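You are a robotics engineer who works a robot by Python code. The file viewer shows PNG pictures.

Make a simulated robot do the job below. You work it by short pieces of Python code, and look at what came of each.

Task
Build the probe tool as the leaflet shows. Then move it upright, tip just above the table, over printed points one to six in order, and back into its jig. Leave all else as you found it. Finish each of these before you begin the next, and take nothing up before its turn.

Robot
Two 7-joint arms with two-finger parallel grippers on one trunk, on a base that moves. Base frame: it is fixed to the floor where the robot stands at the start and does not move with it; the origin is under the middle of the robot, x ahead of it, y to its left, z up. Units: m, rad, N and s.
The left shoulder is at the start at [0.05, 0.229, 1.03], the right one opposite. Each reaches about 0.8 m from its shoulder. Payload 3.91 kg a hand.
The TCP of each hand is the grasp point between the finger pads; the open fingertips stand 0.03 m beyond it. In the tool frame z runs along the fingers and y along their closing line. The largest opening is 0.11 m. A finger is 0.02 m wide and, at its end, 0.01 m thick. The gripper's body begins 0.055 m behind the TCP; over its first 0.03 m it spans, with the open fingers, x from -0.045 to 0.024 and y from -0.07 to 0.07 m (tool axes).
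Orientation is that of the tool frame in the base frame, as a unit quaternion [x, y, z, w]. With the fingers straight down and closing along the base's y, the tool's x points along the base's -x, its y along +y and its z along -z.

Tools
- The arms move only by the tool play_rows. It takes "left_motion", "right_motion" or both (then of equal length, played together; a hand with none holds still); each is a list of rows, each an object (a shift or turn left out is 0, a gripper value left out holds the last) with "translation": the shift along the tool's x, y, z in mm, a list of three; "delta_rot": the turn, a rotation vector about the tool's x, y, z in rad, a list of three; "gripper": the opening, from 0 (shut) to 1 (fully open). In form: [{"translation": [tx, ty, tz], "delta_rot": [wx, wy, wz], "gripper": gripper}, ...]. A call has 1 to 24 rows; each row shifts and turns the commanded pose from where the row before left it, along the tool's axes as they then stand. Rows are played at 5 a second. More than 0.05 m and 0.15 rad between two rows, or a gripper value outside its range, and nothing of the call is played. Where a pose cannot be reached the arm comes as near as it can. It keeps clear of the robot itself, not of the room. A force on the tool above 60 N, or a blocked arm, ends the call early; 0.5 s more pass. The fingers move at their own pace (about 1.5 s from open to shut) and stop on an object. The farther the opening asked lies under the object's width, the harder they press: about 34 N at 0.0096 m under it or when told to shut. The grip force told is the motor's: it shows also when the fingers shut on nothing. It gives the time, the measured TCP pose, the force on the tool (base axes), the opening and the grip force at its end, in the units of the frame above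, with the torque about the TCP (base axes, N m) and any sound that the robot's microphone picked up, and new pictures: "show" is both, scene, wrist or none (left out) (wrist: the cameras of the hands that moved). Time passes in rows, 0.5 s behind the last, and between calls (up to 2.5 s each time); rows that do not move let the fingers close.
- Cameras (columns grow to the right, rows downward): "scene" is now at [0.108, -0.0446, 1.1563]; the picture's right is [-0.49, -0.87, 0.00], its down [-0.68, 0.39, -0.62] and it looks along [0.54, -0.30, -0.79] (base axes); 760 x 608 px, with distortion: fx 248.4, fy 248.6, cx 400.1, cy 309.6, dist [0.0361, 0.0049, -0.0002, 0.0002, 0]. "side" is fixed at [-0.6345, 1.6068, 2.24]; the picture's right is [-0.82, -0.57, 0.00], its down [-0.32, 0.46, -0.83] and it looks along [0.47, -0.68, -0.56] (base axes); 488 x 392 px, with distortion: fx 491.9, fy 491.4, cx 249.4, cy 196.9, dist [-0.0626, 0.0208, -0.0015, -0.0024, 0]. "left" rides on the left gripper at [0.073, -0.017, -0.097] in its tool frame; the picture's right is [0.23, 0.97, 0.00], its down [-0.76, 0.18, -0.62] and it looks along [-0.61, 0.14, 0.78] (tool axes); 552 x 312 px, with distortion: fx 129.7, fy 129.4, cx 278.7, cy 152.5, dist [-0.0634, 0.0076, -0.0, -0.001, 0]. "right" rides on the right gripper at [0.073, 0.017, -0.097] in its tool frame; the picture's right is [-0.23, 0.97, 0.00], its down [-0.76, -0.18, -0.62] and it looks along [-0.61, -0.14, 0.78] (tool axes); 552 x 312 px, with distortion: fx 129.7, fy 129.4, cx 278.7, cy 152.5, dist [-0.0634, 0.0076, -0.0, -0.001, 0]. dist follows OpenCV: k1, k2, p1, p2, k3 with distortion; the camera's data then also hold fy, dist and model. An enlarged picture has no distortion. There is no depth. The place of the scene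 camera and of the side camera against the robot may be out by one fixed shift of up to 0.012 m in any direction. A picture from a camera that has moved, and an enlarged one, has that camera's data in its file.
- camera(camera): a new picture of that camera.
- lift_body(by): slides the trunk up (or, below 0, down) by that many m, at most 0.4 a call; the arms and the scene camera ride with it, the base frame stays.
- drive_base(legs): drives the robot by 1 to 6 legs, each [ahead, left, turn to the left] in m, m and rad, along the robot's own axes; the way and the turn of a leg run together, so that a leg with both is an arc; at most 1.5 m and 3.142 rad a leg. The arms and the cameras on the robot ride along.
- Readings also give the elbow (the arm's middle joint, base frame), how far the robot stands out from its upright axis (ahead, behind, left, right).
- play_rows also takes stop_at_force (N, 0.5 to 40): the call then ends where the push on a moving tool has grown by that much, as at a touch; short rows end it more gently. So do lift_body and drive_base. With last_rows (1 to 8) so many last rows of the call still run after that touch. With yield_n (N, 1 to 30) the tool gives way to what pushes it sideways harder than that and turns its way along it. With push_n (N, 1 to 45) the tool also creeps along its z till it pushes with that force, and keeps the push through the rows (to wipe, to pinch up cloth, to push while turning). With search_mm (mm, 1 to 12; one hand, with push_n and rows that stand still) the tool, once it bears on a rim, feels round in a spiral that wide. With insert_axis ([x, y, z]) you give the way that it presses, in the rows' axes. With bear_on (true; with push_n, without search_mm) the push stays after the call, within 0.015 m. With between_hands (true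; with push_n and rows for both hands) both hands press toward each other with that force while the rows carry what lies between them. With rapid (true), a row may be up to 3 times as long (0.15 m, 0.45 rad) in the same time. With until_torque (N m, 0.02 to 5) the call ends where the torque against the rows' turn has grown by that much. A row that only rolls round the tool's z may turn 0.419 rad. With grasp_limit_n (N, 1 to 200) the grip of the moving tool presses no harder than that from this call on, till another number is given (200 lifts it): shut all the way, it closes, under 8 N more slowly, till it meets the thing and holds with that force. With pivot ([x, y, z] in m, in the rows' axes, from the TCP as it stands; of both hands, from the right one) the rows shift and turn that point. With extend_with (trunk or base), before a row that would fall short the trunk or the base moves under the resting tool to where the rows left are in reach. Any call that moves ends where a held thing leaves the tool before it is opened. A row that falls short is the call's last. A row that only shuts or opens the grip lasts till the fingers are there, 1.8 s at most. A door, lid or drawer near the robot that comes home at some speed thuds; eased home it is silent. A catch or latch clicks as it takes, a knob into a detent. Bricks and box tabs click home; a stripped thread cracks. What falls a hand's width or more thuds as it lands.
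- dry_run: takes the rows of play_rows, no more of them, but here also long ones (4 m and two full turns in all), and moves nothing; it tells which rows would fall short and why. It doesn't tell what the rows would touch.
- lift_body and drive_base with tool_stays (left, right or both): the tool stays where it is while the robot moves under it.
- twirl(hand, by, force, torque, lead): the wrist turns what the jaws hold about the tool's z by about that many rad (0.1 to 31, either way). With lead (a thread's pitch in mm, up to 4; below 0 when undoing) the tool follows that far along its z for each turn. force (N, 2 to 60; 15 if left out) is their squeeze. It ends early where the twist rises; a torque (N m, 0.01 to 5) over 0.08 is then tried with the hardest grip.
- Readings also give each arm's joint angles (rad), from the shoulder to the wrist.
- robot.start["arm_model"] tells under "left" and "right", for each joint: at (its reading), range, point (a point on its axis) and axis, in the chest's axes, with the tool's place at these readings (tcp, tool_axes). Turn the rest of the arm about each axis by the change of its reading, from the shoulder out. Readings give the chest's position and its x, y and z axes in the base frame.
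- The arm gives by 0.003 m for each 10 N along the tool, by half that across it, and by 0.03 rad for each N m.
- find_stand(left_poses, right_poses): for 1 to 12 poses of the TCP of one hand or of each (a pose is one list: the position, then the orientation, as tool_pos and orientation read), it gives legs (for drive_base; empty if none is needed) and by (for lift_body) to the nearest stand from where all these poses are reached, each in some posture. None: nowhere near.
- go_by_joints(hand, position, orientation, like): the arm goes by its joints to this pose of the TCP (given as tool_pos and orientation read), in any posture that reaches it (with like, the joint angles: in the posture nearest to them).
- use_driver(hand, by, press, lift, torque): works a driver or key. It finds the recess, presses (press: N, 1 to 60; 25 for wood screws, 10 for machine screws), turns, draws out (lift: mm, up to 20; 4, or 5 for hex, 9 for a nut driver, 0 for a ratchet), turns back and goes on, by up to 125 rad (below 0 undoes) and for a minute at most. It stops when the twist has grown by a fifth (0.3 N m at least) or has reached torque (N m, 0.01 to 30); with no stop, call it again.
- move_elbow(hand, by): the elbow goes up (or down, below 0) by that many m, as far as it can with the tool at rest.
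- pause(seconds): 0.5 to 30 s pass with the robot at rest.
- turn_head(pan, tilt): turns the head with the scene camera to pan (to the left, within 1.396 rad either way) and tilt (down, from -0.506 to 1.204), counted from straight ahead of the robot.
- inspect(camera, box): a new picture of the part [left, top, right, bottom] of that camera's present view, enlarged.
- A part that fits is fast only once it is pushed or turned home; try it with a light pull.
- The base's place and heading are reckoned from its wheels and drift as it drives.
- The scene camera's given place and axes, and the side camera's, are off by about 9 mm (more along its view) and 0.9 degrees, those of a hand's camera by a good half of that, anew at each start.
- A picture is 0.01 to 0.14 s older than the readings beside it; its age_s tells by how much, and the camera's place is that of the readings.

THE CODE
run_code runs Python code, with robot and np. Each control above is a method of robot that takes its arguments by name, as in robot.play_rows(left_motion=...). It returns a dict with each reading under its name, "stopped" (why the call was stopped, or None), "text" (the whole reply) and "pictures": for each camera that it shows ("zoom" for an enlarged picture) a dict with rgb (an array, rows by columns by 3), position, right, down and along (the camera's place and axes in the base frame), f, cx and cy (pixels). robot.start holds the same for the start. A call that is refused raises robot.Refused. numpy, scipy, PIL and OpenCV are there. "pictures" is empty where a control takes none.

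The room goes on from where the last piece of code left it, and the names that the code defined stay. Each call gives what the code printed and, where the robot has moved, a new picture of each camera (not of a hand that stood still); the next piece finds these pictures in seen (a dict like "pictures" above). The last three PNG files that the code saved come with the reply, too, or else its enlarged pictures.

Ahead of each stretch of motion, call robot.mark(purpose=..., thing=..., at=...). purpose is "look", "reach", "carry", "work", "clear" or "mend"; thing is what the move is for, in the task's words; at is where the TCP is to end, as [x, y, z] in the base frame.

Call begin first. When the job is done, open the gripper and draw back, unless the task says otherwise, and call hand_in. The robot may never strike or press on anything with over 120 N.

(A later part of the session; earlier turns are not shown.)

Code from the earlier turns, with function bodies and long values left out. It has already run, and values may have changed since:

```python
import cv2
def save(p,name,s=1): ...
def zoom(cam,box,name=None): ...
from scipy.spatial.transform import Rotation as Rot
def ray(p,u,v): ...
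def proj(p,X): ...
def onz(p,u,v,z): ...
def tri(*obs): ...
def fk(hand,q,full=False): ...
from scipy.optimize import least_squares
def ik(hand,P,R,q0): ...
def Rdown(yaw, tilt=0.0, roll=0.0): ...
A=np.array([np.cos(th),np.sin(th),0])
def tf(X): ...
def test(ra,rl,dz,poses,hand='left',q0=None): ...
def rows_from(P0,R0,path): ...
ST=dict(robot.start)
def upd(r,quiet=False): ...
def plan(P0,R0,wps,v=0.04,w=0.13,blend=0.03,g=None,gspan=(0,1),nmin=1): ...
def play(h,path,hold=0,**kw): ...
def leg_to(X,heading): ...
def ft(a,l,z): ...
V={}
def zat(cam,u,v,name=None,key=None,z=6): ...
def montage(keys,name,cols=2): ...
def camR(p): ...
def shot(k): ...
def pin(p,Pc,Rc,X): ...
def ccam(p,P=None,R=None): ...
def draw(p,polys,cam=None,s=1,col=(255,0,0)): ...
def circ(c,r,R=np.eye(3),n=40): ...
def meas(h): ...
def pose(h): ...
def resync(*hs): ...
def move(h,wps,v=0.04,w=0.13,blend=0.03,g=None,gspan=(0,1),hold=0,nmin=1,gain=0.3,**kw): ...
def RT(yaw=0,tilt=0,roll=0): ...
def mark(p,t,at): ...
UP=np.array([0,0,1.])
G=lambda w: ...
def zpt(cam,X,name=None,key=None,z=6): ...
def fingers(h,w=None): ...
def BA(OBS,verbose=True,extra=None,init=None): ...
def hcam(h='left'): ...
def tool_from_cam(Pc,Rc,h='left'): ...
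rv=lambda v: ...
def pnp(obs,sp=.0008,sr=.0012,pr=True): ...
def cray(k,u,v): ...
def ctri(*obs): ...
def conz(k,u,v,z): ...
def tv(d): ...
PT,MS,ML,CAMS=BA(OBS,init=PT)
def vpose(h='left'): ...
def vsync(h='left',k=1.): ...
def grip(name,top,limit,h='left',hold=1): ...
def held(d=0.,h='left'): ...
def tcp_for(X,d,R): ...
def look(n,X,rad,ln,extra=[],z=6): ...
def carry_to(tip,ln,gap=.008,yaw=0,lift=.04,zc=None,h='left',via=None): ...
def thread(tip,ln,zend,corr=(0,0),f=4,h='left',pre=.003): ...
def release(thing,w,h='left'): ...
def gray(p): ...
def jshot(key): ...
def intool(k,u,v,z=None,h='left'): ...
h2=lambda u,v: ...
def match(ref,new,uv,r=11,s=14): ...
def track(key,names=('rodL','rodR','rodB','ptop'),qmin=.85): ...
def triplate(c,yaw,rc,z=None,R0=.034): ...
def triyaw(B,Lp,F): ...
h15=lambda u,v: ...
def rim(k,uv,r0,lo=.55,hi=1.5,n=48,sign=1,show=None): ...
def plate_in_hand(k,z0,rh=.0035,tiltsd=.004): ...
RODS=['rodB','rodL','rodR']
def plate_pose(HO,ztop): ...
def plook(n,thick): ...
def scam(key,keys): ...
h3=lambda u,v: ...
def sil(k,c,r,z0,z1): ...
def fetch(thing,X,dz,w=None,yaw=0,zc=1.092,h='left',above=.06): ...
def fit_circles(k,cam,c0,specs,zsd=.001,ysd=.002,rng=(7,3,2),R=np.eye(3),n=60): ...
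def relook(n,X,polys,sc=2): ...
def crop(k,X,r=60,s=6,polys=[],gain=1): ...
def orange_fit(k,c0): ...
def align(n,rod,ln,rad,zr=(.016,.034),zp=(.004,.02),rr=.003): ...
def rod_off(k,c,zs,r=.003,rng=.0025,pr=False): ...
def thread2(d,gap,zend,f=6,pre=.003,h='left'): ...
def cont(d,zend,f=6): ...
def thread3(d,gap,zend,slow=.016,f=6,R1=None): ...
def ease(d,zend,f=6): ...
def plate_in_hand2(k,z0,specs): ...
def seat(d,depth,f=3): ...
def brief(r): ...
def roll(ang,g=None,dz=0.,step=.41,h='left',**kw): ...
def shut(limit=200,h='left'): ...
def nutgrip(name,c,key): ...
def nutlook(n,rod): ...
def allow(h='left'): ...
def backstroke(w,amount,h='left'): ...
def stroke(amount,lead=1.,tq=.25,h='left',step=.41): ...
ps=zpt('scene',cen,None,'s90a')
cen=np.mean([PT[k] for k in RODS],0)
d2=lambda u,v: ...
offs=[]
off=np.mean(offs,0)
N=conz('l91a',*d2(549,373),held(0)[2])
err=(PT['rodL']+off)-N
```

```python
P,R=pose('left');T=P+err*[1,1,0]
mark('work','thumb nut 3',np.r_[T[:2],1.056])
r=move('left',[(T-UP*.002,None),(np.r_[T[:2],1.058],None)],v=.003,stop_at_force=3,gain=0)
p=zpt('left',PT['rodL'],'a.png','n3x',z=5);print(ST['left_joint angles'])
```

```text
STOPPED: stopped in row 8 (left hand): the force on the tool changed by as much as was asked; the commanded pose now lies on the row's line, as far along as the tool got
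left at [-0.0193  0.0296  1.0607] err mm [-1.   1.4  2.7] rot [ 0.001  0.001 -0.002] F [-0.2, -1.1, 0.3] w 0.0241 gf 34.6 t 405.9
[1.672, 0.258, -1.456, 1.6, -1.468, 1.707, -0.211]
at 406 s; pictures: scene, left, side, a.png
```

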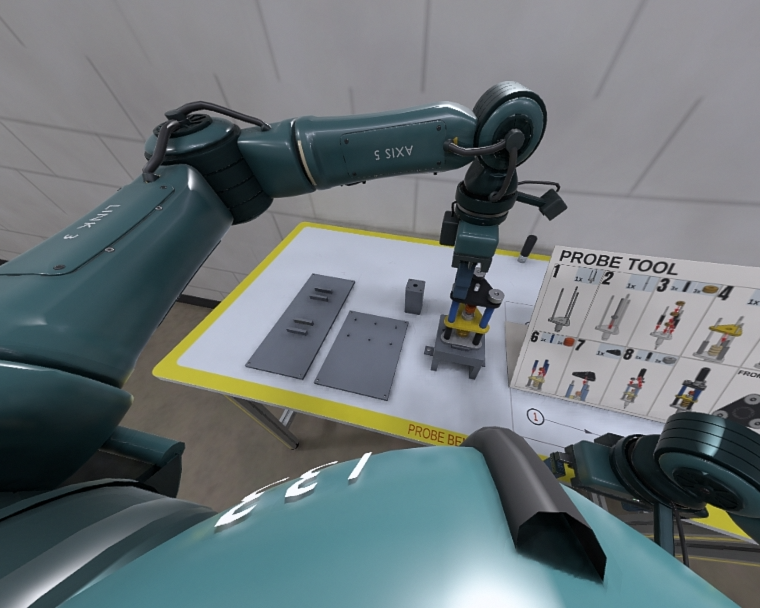

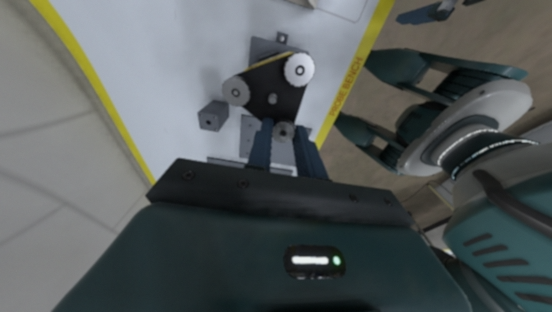

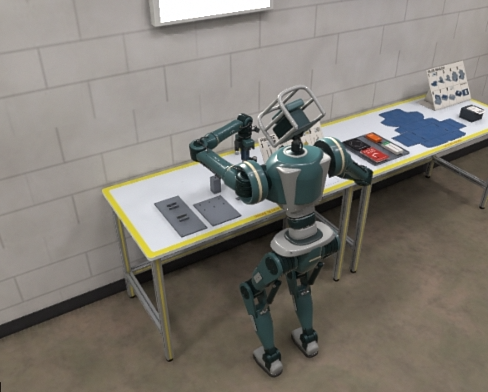

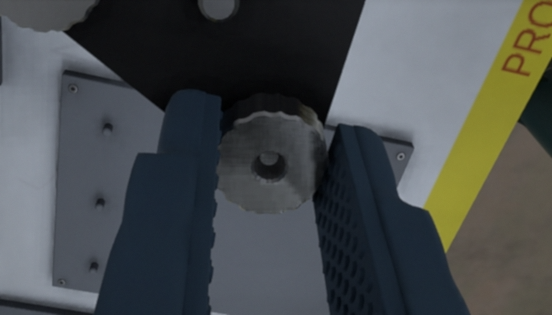

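```python
r,a=stroke(allow()[0]);tot=a
for i in range(6):
    if r['stopped']: break
    backstroke(.031,allow()[1]); r,a=stroke(allow()[0]); tot+=a
    print('total',round(tot,1),'stopped',r['stopped'])
p=zpt('left',PT['rodL'],'a.png','n3x',z=5)
```

```text
roll 2.64 pos [-0.0194  0.0301  1.0603] j7 -2.843 F [-0.1, -0.3, 0.3] T [-0.02, 0.02, 0.0] w 0.0241 gf 33.9 t 407.7 []
back: w 0.0237 F [-0.7, -0.7, -0.4] j7 2.731
roll 5.58 pos [-0.018   0.0302  1.0592] j7 -2.836 F [0.0, -0.3, 2.5] T [0.03, 0.0, 0.01] w 0.0237 gf 34.2 t 415.5 []
total 8.2 stopped None
back: w 0.0242 F [0.6, -0.4, 0.7] j7 2.74
roll 5.59 pos [-0.0187  0.0281  1.0588] j7 -2.841 F [-0.1, -0.6, 2.7] T [0.0, 0.0, 0.05] w 0.0242 gf 34.4 t 423.2 []
total 13.8 stopped None
back: w 0.0243 F [0.3, -0.8, 0.2] j7 2.745
roll 5.6 pos [-0.0176  0.029   1.0567] j7 -2.845 F [0.0, 0.3, 0.1] T [0.02, 0.03, 0.01] w 0.0243 gf 34.1 t 430.7 []
total 19.4 stopped None
back: w 0.024 F [-0.1, 0.7, 0.2] j7 2.742
roll 5.59 pos [-0.018   0.0297  1.055 ] j7 -2.836 F [0.7, 0.9, 3.0] T [0.01, 0.05, 0.11] w 0.024 gf 34.1 t 438.4 []
total 24.9 stopped None
back: w 0.0239 F [0.6, -2.1, 0.3] j7 2.742
STOPPED: stopped in row 7 (left hand): the torque grew by the amount asked; the commanded pose is now the measured one
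roll 5.59 pos [-0.019   0.0285  1.0548] j7 0.436 F [-1.4, 0.7, -0.4] T [-0.01, 0.06, -0.11] w 0.0243 gf 34.1 t 445.2 []
total 27.3 stopped stopped in row 7 (left hand): the torque grew by the amount asked; the commanded pose is now the measured one
at 445 s; pictures: scene, left, side, a.png
```

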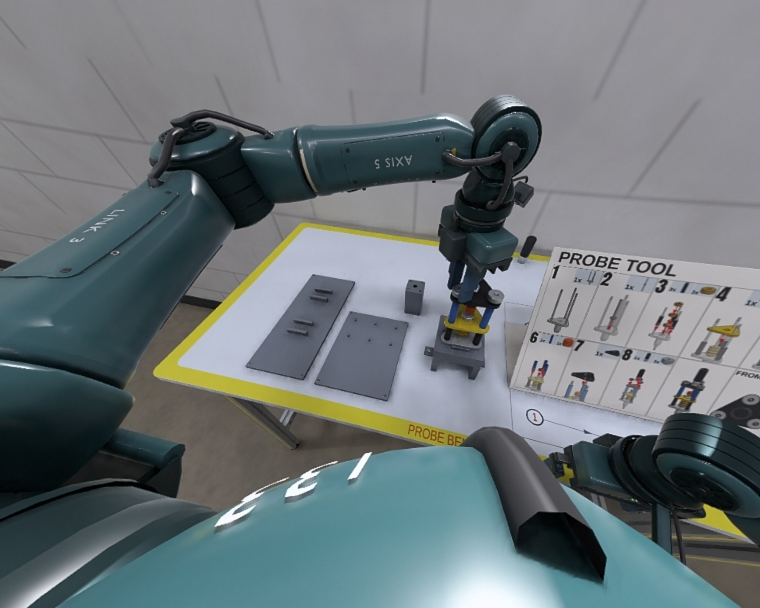

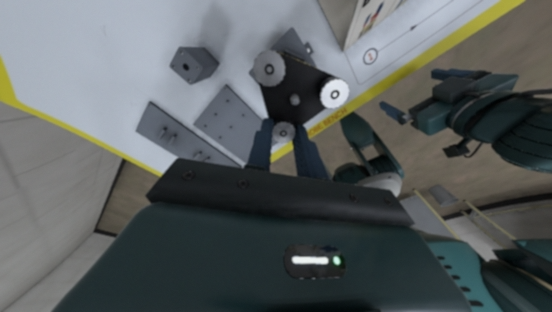

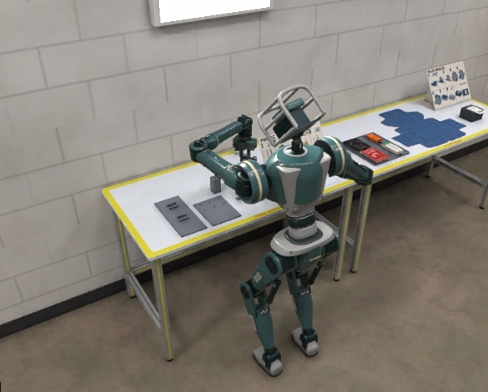

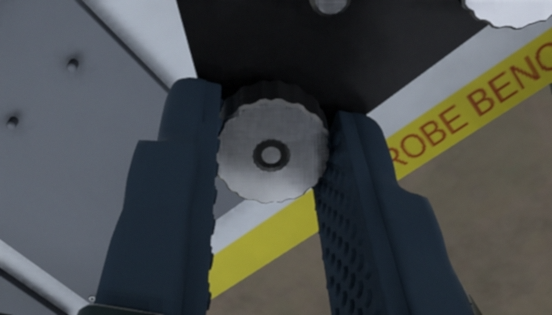

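```python
r=roll(1.0,step=.08,until_torque=.3)
print(r['text'])
print(robot.start['arm_model'])
# handle geometry from s90h
b=conz('s90h',357,366,.801);print('handle bottom',tf(b),b)
```

```text
STOPPED: stopped in row 8 (left hand): the torque grew by the amount asked; the commanded pose is now the measured one
roll 1.0 pos [-0.019   0.0304  1.055 ] j7 -0.075 F [-0.1, 0.9, -0.3] T [0.04, -0.01, -0.09] w 0.0238 gf 33.8 t 447.7 []
time: 447.7
left_tool_pos: [0.6023, -0.1645, 1.055]
left_orientation: [-0.594, 0.805, 0.0, 0.001]
left_force: [-0.1, 0.9, -0.3]
left_wrist_torque: [0.04, -0.01, -0.09]
left_grip_width: 0.0238
left_gripper_force: 33.8
left_joint angles: [1.642, 0.26, -1.45, 1.607, -1.497, 1.709, -0.075]
left_elbow: [0.6456, 0.1272, 1.2021]
right_tool_pos: [0.3275, -0.3017, 0.8592]
right_orientation: [0.216, 0.976, 0.0, -0.001]
right_force: [-0.4, 0.8, 0.2]
right_wrist_torque: [-0.04, 0.0, 0.0]
right_grip_width: 0.1099
right_gripper_force: 0.1
right_joint angles: [0.003, 0.916, -0.464, 2.491, 0.831, -1.847, 0.974]
right_elbow: [0.0669, -0.4401, 0.9824]
left joints allow a turn about the tool's z of: [2.793, -3.665]
trunk travel left (down, up): [-0.397, 0.106]
robot x, y, heading: [0.2018, 0.0136, -0.433]
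stands out: [0.495, 0.295, 0.347, 0.539]
chest position: [0.2057, 0.0164, 1.1768]
chest axes: [[0.906, -0.4232, 0.0], [0.4232, 0.906, -0.0001], [0.0, 0.0001, 1.0]]
head pan, tilt: [0.25, 0.848]
stopped in row 8 (left hand): the torque grew by the amount asked; the commanded pose is now the measured one
{'left': {'at': [1.72561, 0.2522, -1.26868, 1.39958, -1.47376, 1.92964, -1.95372], 'range': [[-1.15192, 2.96706], [-0.40143, 2.56563], [-2.56563, 2.56563], [0.03491, 2.51327], [-2.86234, 2.86234], [-2.00713, 2.00713], [-3.00197, 3.00197]], 'point': [[0.05, 0.1646, 0.0], [0.05, 0.229, 0.0], [0.139, 0.2522, 0.0139], [0.3504, 0.2879, 0.0529], [0.4022, 0.2126, 0.0884], [0.4735, 0.0354, 0.1601], [0.4735, 0.0354, 0.1051]], 'axis': [[0.0, -1.0, 0.0], [-0.1541, 0.0, 0.9881], [-0.9568, -0.2496, -0.1492], [0.2205, -0.2881, -0.9319], [-0.3498, 0.8685, -0.3513], [0.9276, 0.3736, 0.0001], [-0.0001, 0.0, 1.0]], 'slides': [False, False, False, False, False, False, False], 'tcp': [0.4735, 0.0354, -0.0299], 'tool_axes': [[-1.0, 0.0, -0.0001], [0.0, 1.0, 0.0], [0.0001, 0.0, -1.0]]}, 'right': {'at': [-0.11676, 0.91141, -0.36181, 2.14675, 0.7648, -1.5783, 0.65764], 'range': [[-1.15192, 2.96706], [-0.40143, 2.56563], [-2.56563, 2.56563], [0.03491, 2.51327], [-2.86234, 2.86234], [-2.00713, 2.00713], [-3.00197, 3.00197]], 'point': [[0.05, -0.1646, 0.0], [0.05, -0.229, 0.0], [0.0434, -0.3025, -0.0566], [0.0458, -0.4697, -0.1964], [0.1303, -0.4218, -0.2101], [0.2915, -0.2969, -0.2087], [0.2915, -0.2969, -0.2637]], 'axis': [[0.0, -1.0, 0.0], [-0.9932, 0.0, 0.1165], [-0.0714, -0.7904, -0.6085], [0.4376, -0.573, 0.6929], [0.7906, 0.6123, 0.007], [0.6123, -0.7906, 0.0007], [0.0001, -0.0008, -1.0]], 'slides': [False, False, False, False, False, False, False], 'tcp': [0.2916, -0.297, -0.3987], 'tool_axes':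 [[-1.0, -0.0013, -0.0001], [-0.0013, 1.0, -0.0008], [0.0001, -0.0008, -1.0]]}}
handle bottom [ 0.4296 -0.1896  0.801 ] [ 0.9195 -0.5505  0.801 ]
at 448 s; pictures: scene, left, side
```

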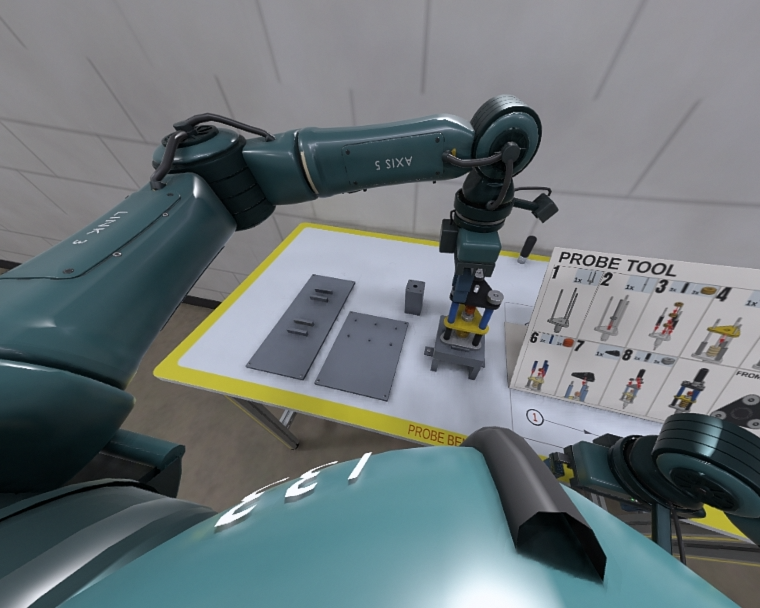

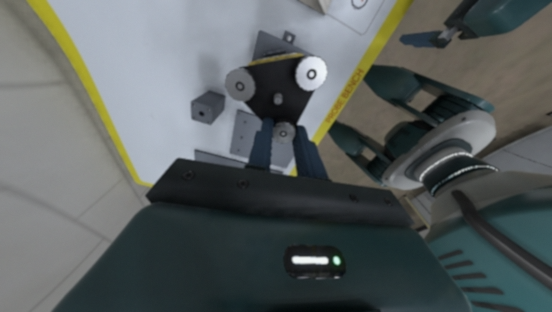

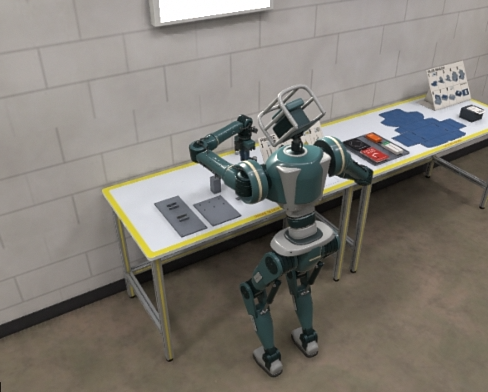

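```python
pa=zpt('left',held(0),None,'t3a',z=6)
r=roll(1.2,step=.08,until_torque=.55)
pb=zpt('left',held(0),None,'t3b',z=6)
save(np.hstack([cv2.resize(pa['rgb'],None,fx=1.5,fy=1.5),cv2.resize(pb['rgb'],None,fx=1.5,fy=1.5)]),'a.png')
```

```text
roll 1.2 pos [-0.0168  0.029   1.0539] j7 -1.258 F [2.0, -0.9, 1.1] T [0.09, -0.04, 0.28] w 0.0241 gf 34.7 t 452.0 []
at 452 s; pictures: scene, left, side, a.png
```

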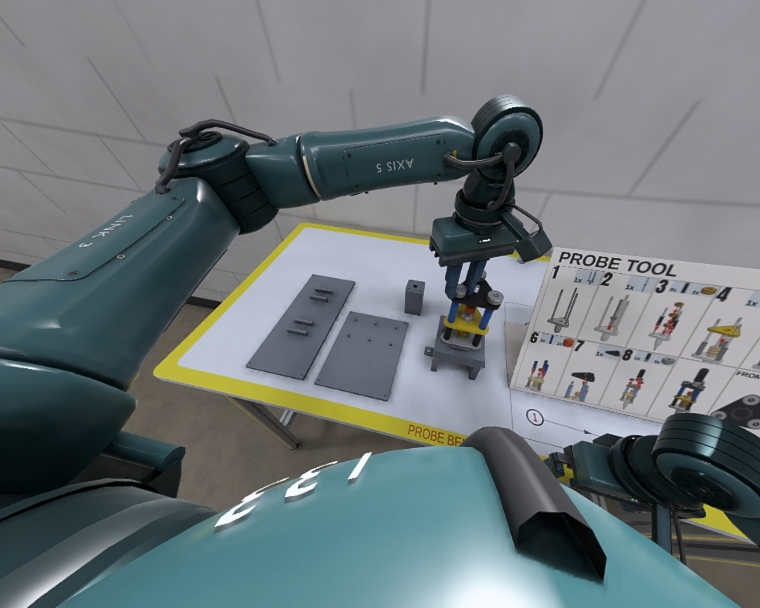

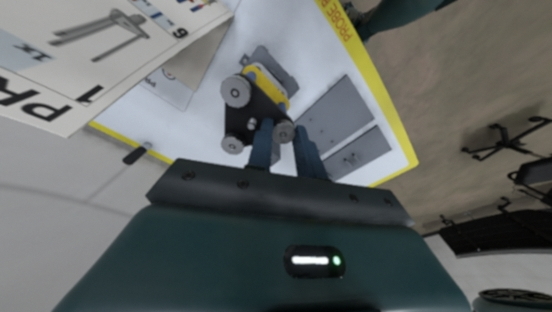

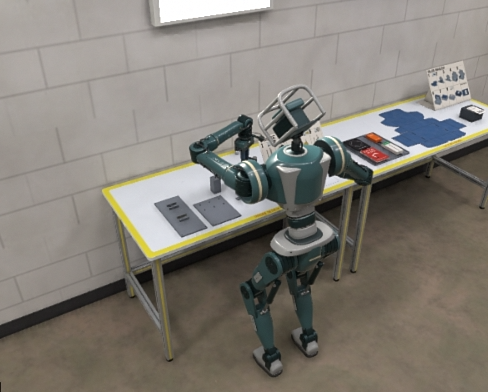

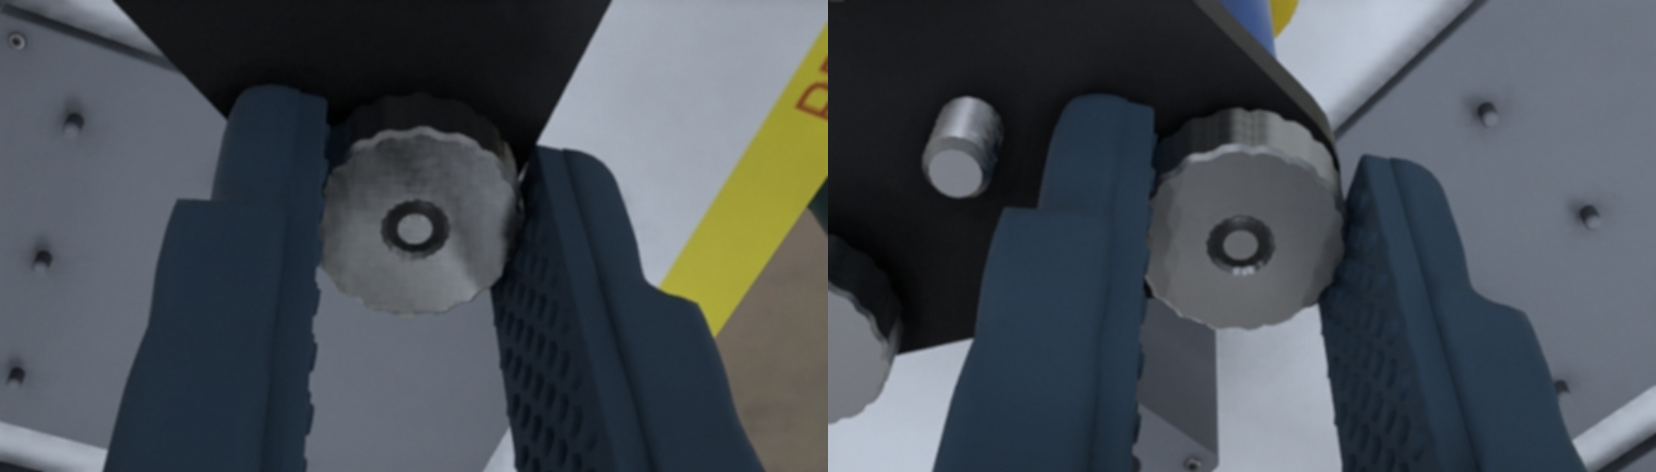

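```python
def unwrap(key,uv,z=.0235):
    p=V[key];Pc,Rc=hcam()
    d=Rc@np.array([(uv[0]-p['cx'])/p['f'],(uv[1]-p['cy'])/p['f'],1]);c=Pc+d*(z-Pc[2])/d[2];print(key,(c*1000).round(2))
    t=np.radians(np.arange(-180,180,.25));rr=np.arange(.0145,.009,-.00004)
    X=c+np.stack([rr[:,None]*np.cos(t),rr[:,None]*np.sin(t),0*rr[:,None]*t],-1)
    q=pin(p,Pc,Rc,X.reshape(-1,3)).reshape(X.shape[0],X.shape[1],2).astype(np.float32)
    return cv2.remap(p['rgb'],q[...,0],q[...,1],cv2.INTER_CUBIC)
a=unwrap('t3a',(415/1.5,229/1.5));b=unwrap('t3b',((1241-828)/1.5,245/1.5))
im=np.vstack([a,b]);im=np.clip((im.astype(float)-20)*1.6,0,255).astype(np.uint8)
for x in range(0,1440,80): im[130:146,x]=[255,0,0]
save(im,'a.png')
```

```text
t3a [-0.96  0.54 23.5 ]
t3b [-1.97  0.59 23.5 ]
at 452 s; pictures: a.png
```

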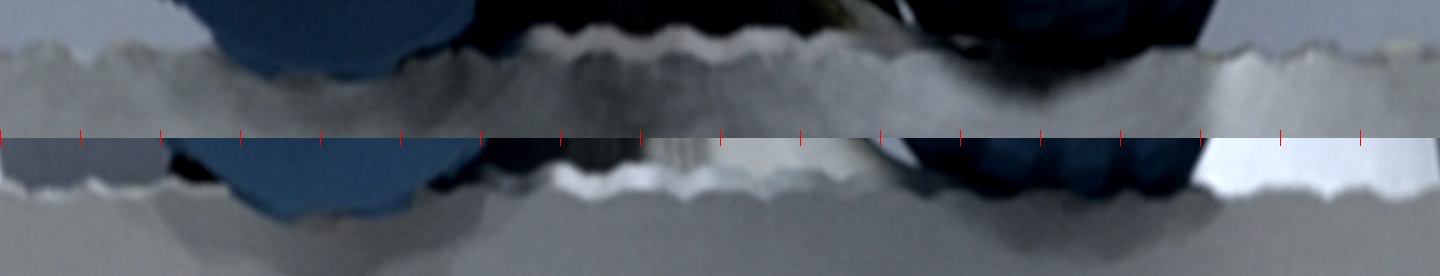

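```python
p=V['s90h'];Pc,Rc=CAMS['s90h']
B=conz('s90h',357,366,.801)
# top: closest point of the ray to the vertical through the bottom
o,d=cray('s90h',416,233);s=((B-o)[:2]@d[:2])/(d[:2]@d[:2]);Tp=o+d*s;print('top',tf(Tp),'miss',np.linalg.norm((Tp-B)[:2]))
print('dia',57*np.linalg.norm(Tp-o)/p['f'],50*np.linalg.norm(B-o)/p['f'])
PT['handle']=np.r_[B[:2],Tp[2]]
def q7(P,R): return [float(x) for x in np.r_[P,Rot.from_matrix(R).as_quat()]]
for h in('left','right'):
  for tilt in (0,20,45):
    for yaw in (0,):
        try:
            r=robot.find_stand(**{h+'_poses':[q7(PT['handle']-UP*.02,RT(yaw,tilt))]});print(h,tilt,yaw,r['text'])
        except Exception as e: print(h,tilt,e)
zoom('side',[200,110,400,380],'b.png')
```

```text
top [ 0.43   -0.1884  0.8871] miss 0.0011927903945269664
dia 0.035031740069368406 0.03219223624411588
left 0 0 legs: None
by: None
left 20 0 legs: [[0.075, -0.225, 0.0], [0.0, 0.0, -1.571]]
by: -0.1
left 45 0 legs: [[0.075, -0.225, 0.0], [0.0, 0.0, -1.571]]
by: 0.0
right 0 0 legs: None
by: None
right 20 0 legs: [[0.075, -0.225, 0.0], [0.0, 0.0, 1.571]]
by: -0.1
right 45 0 legs: [[0.075, -0.225, 0.0], [0.0, 0.0, 1.571]]
by: 0.0
at 452 s; pictures: scene, side, b.png
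```

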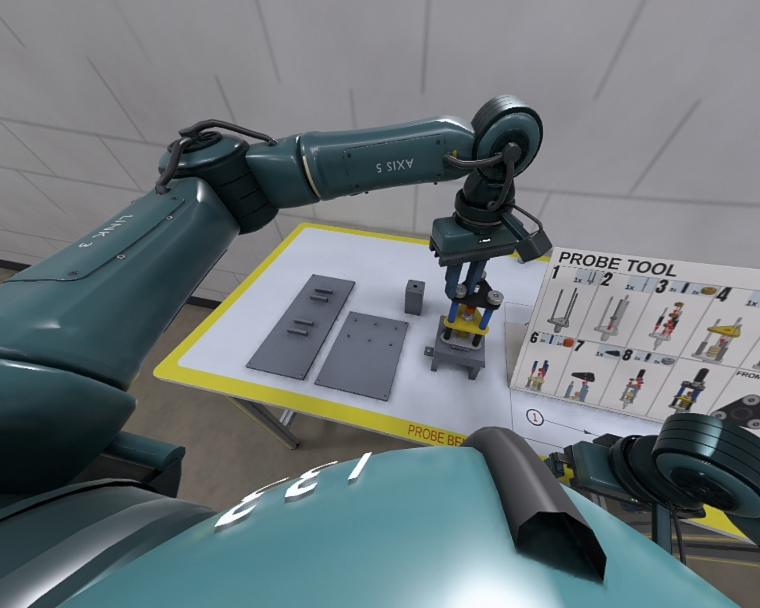

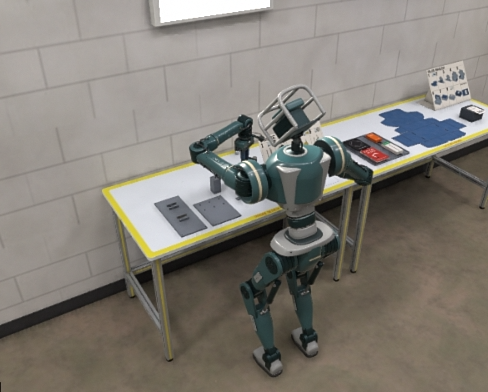

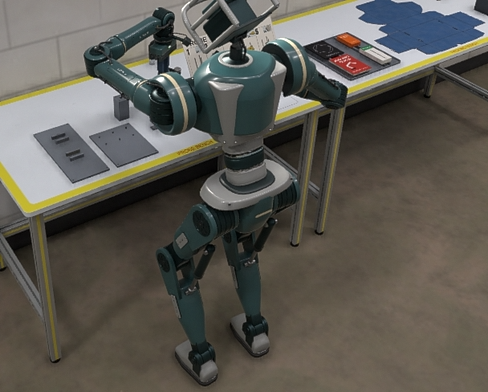

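```python
ps=zoom('side',[250,185,370,300],'a.png');ps['cam']='side';V['sd1']=ps
pr=robot.camera(camera='right')['pictures']['right'];pl=robot.camera(camera='left')['pictures']['left']
save(np.vstack([cv2.resize(pr['rgb'],None,fx=2,fy=2),cv2.resize(pl['rgb'],None,fx=2,fy=2)]),'b.png')
print([k for k in V][-40:])
print({k:tf(v).round(3) for k,v in PT.items()})
```

```text
['s56j', 'l56b', 'l57a', 's57a', 's57j', 'l58a', 's58a', 's58j', 's59', 'l59', 's60', 'l60', 'l60b', 's60j', 's61', 'l61', 's62j', 's62k', 'l62a', 'l63a', 'l64a', 's64a', 's64j', 'l64b', 's65', 'l65', 'n2x', 'n3a', 's90a', 's90h', 's90j', 'n3b', 'l91a', 's91a', 's91j', 'l91b', 'n3x', 't3a', 't3b', 'sd1']
{'blkL': array([-0.011,  0.263,  0.857]), 'blkM': array([-0.011,  0.208,  0.857]), 'blkR': array([-0.01 ,  0.154,  0.857]), 'blueL': array([0.041, 0.263, 0.871]), 'blueM': array([0.041, 0.208, 0.871]), 'blueR': array([0.042, 0.154, 0.87 ]), 'bolt': array([-0.002,  0.06 ,  0.806]), 'brL': array([-0.052,  0.269,  0.817]), 'brM': array([-0.063,  0.199,  0.817]), 'brR': array([-0.056,  0.149,  0.817]), 'hBL': array([0.144, 0.139, 0.886]), 'hBR': array([0.144, 0.108, 0.886]), 'hFL': array([0.113, 0.139, 0.886]), 'hFR': array([0.113, 0.108, 0.886]), 'handle': array([ 0.43 , -0.19 ,  0.887]), 'hole': array([-0.002, -0.001,  0.893]), 'kB': array([0.143, 0.388, 0.829]), 'kF': array([0.091, 0.359, 0.83 ]), 'kL': array([0.092, 0.418, 0.829]), 'nutL': array([-0.114,  0.26 ,  0.821]), 'nutM': array([-0.112,  0.212,  0.821]), 'nutR': array([-0.113,  0.167,  0.82 ]), 'orange': array([0.054, 0.416, 0.822]), 'probe': array([0.128, 0.124, 0.969]), 'rodB': array([ 0.032, -0.001,  1.033]), 'rodL': array([-0.02 ,  0.028,  1.033]), 'rodR': array([-0.019, -0.031,  1.033]), 'stud': array([0.109, 0.389, 0.84 ]), 't1BL': array([0.181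, 0.452, 0.808]), 't1BR': array([0.181, 0.326, 0.808]), 't1FL': array([-0.135,  0.45 ,  0.808]), 't2BR': array([0.064, 0.133, 0.808]), 't2FL': array([-0.138,  0.283,  0.808]), 'white': array([-0.082,  0.408,  0.825]), 'yB': array([0.022, 0.388, 0.828]), 'yC': array([-0.012,  0.388,  0.828]), 'yF': array([-0.029,  0.358,  0.827]), 'yL': array([-0.029,  0.417,  0.828]), 'ptop': array([-0.003, -0.001,  0.977])}
at 452 s; pictures: a.png, b.png
```

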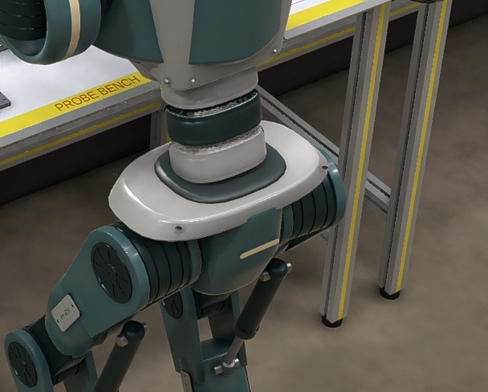

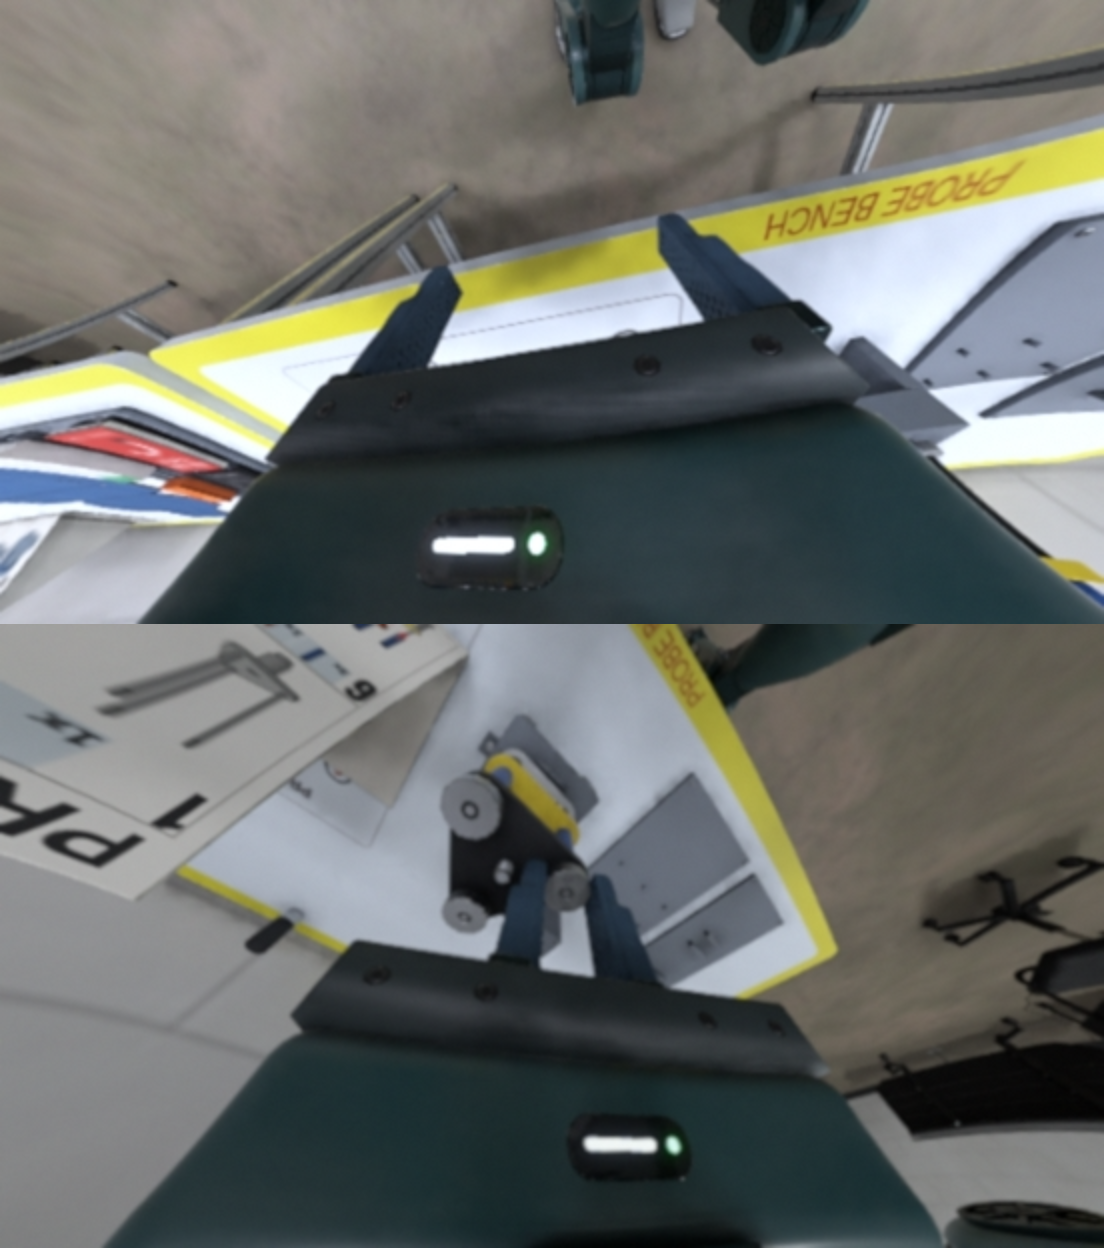

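```python
a=zat('left',136,153,None,'l95h',z=6);b=zat('left',67,135,None,'l95c',z=4);c=zat('left',190,60,None,'l95f',z=3)
save(np.vstack([cv2.resize(x['rgb'],None,fx=2,fy=2) for x in(a,b,c)]),'a.png')
p=zoom('scene',[500,225,760,433]);p['cam']='scene';V['s95l']=p;save(cv2.resize(p['rgb'],None,fx=2,fy=2),'b.png')
ps=zoom('side',[60,130,400,392],None);ps['cam']='side';V['sd2']=ps
ps=zoom('side',[80,130,400,387],None);ps['cam']='side';V['sd2']=ps
cam=(np.array(ps['position']),camR(ps))
x,y,h=ST['robot x, y, heading']
def rb(u,v,z,x=x,y=y,h=h): return np.array([x+u*np.cos(h)-v*np.sin(h),y+u*np.sin(h)+v*np.cos(h),z])
polys=[[ft(-.21,.7,.801),ft(.49,.7,.801),ft(.49,-.68,.801),ft(-.21,-.68,.801),ft(-.21,.7,.801)],[rb(0,0,0),rb(0,0,1.2)],[PT['handle']],[PT['t1FL']],[PT['t2FL']],[PT['t1BL']]]+[[rb(0,0,z)] for z in(.6,.7,.8,.9,1.)]
save(draw(ps,polys,cam=cam,s=3),'c.png')
```

```text
at 452 s; pictures: a.png, b.png, c.png
```

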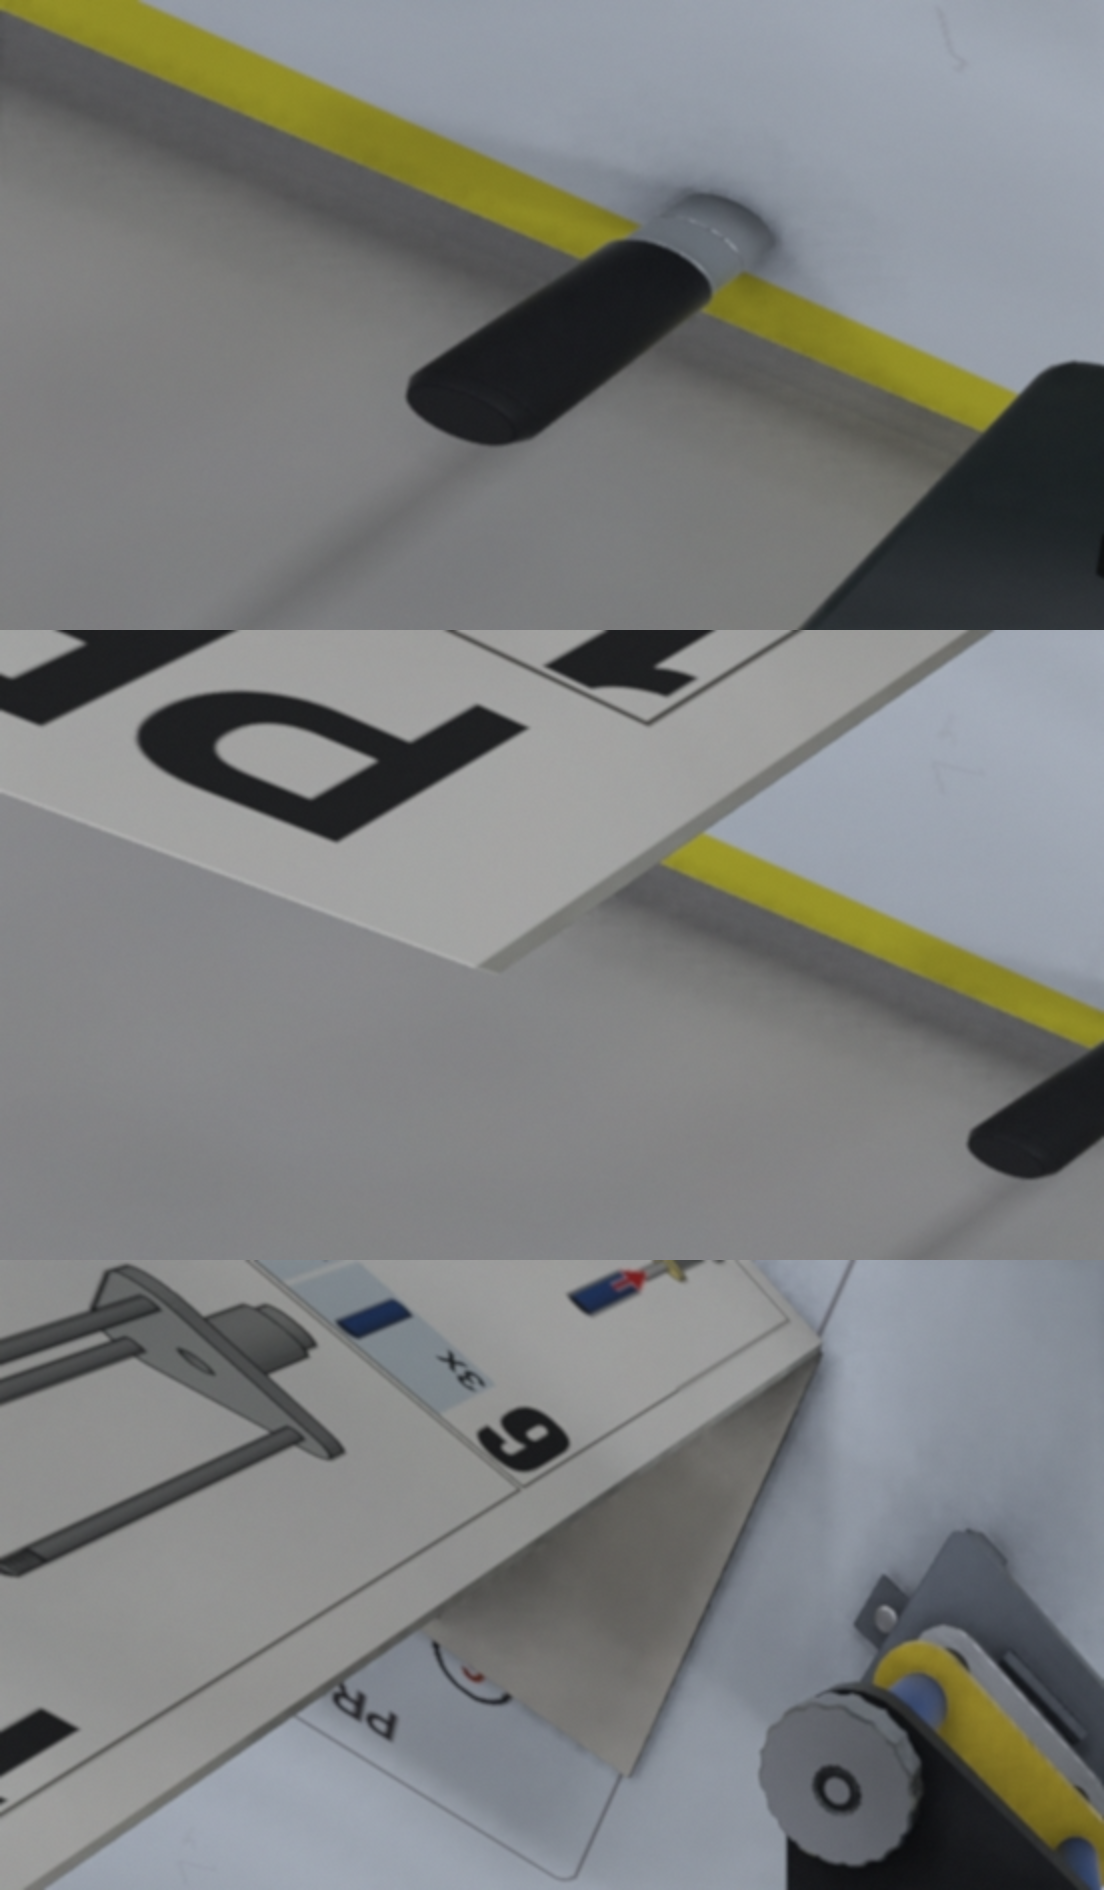

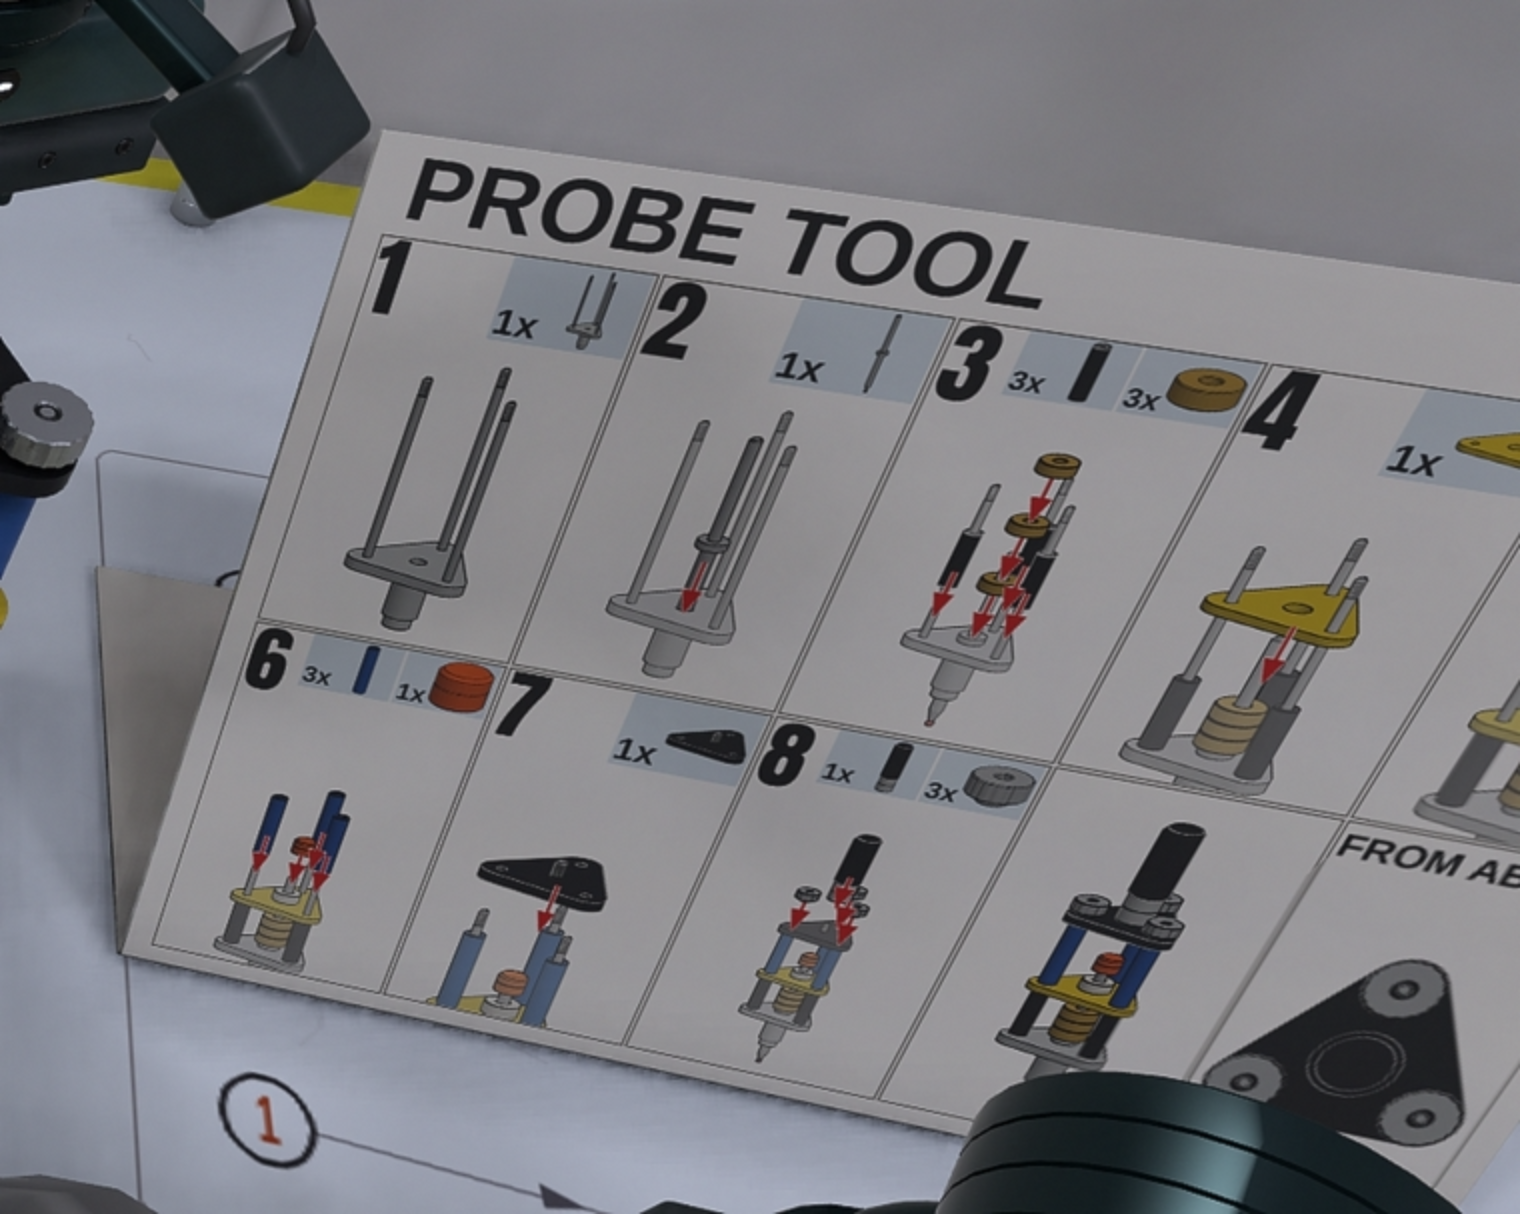

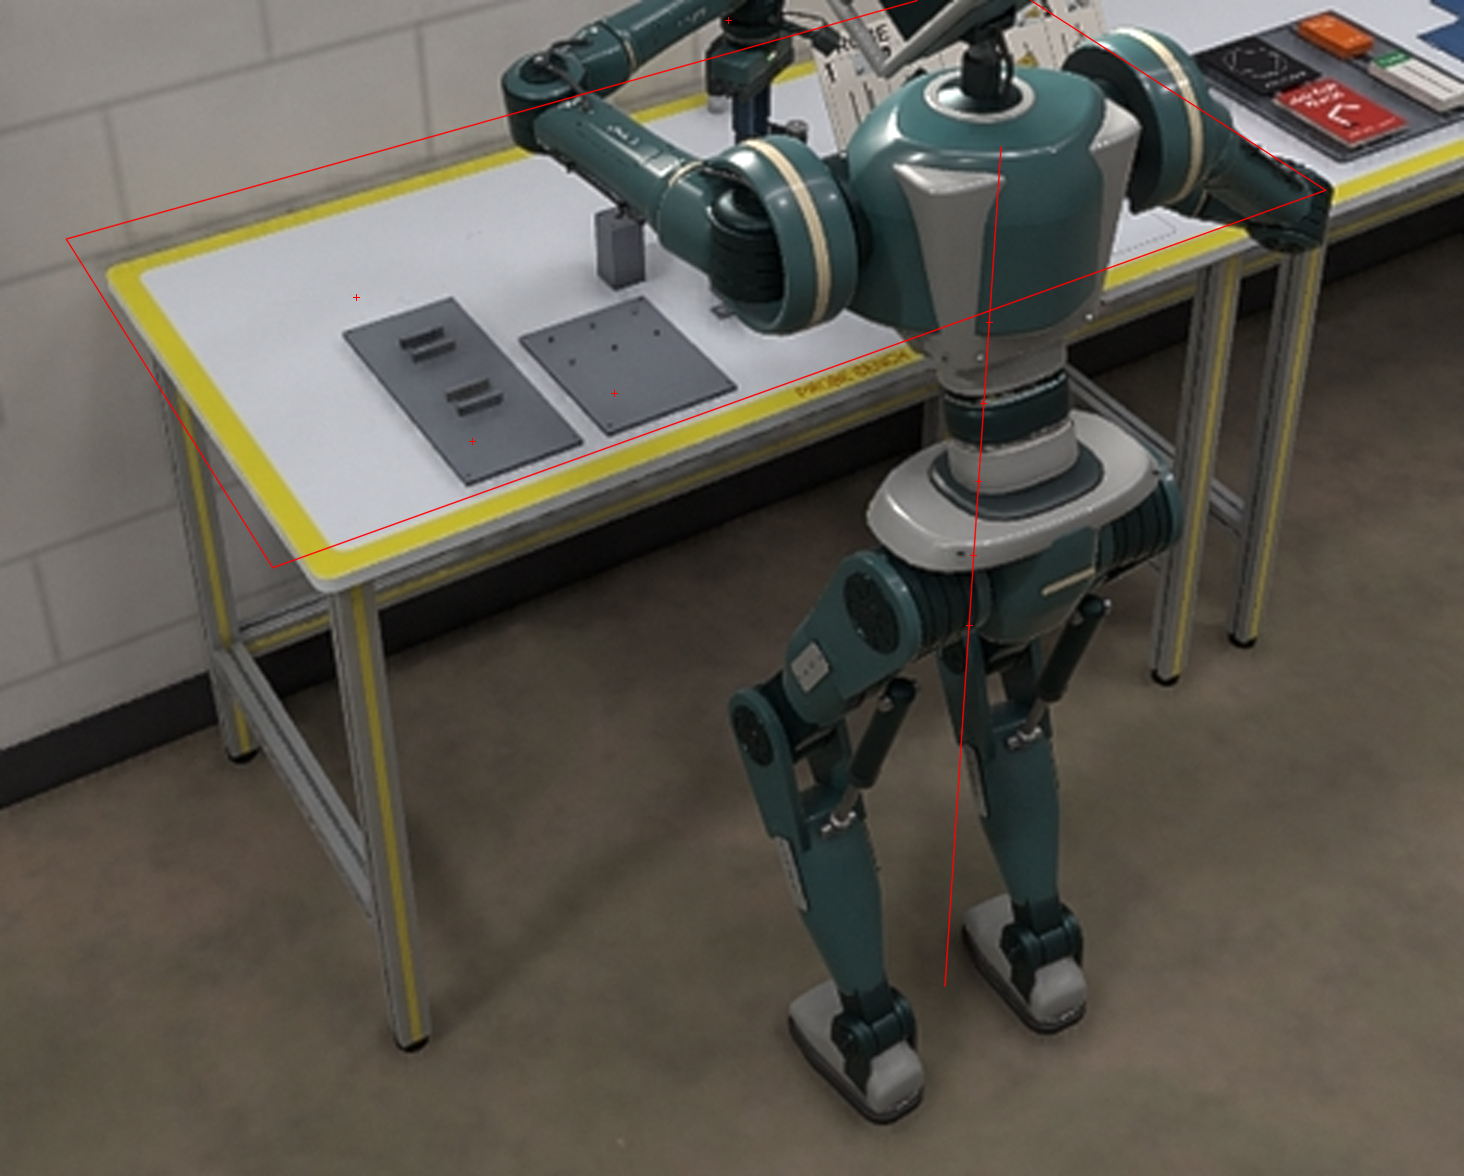

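```python
d3=lambda u,v:((u+.5)/3-.5,(v+.5)/3-.5)
p=V['sd2'];P0,R0=np.array(p['position']),camR(p)
ob=[(PT['t1FL'],d3(467,475)),(PT['t2FL'],d3(609,427)),(PT['t1BL'],d3(351,332))]
s=least_squares(lambda x:np.r_[(pin(p,P0,rv(x)@R0,np.array([o[0] for o in ob]))-np.array([o[1] for o in ob])).ravel(),x*20],np.zeros(3));SIDE=s.x;print(s.x,s.fun.round(2))
CAMS['sd2']=(P0,rv(SIDE)@R0)
cam=CAMS['sd2']
s=least_squares(lambda x:(pin(p,*cam,np.array([rb(x[0],x[1],x[2]),rb(x[0],-x[1],x[2])]))-np.array([d3(961,553),d3(1154,473)])).ravel(),[-.1,.1,.8]);print('pelvis screws',s.x.round(3),s.fun.round(1))
for n,uv in dict(FLcorner=(322,581),BLcorner=(105,272)).items(): print(n,tf(conz('sd2',*d3(*uv),.801)).round(3))
print('edge',tf(conz('sd2',*d3(700,453),.801)).round(3),tf(conz('sd2',*d3(1200,256),.801)).round(3))
for n,uv in dict(legFL=(413,1043),legFR=(1165,677),legN=(1243,639)).items(): print(n,tf(conz('sd2',*d3(*uv),0.005)).round(3))
for z in(.66,.70,.74):
    X=conz('sd2',*d3(873,606),z);print('hip disc',z,(tf(X)-tf(rb(0,0,0))).round(3))
for z in(.4,.45,.5):
    X=conz('sd2',*d3(750,728),z);print('knee disc',z,(tf(X)-tf(rb(0,0,0))).round(3))
print('handle top',ctri(('s90h',416,233),('l95h',*d2(464,416))))
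```

```text
[-0.0112 -0.0101 -0.0041] [ 0.06  0.08 -0.01 -0.   -0.04 -0.09 -0.22 -0.2  -0.08]
pelvis screws [-0.135  0.116  0.895] [-0.1 -0.2  0.1  0.3]
FLcorner [-0.207  0.642  0.801]
BLcorner [0.467 0.652 0.801]
edge [-0.221  0.218  0.801] [-0.196 -0.499  0.801]
legFL [-0.15   0.598  0.005]
legFR [-0.127 -0.599  0.005]
legN [-0.124 -0.751  0.005]
hip disc 0.66 [0.066 0.078 0.66 ]
hip disc 0.7 [0.029 0.104 0.7  ]
hip disc 0.74 [-0.009  0.13   0.74 ]
knee disc 0.4 [0.207 0.15  0.4  ]
knee disc 0.45 [0.163 0.176 0.45 ]
knee disc 0.5 [0.118 0.202 0.5  ]
handle top (array([ 0.8651, -0.4984,  0.9275]), [0.66, 0.66])
at 452 s; pictures: none, as the robot has not moved
```

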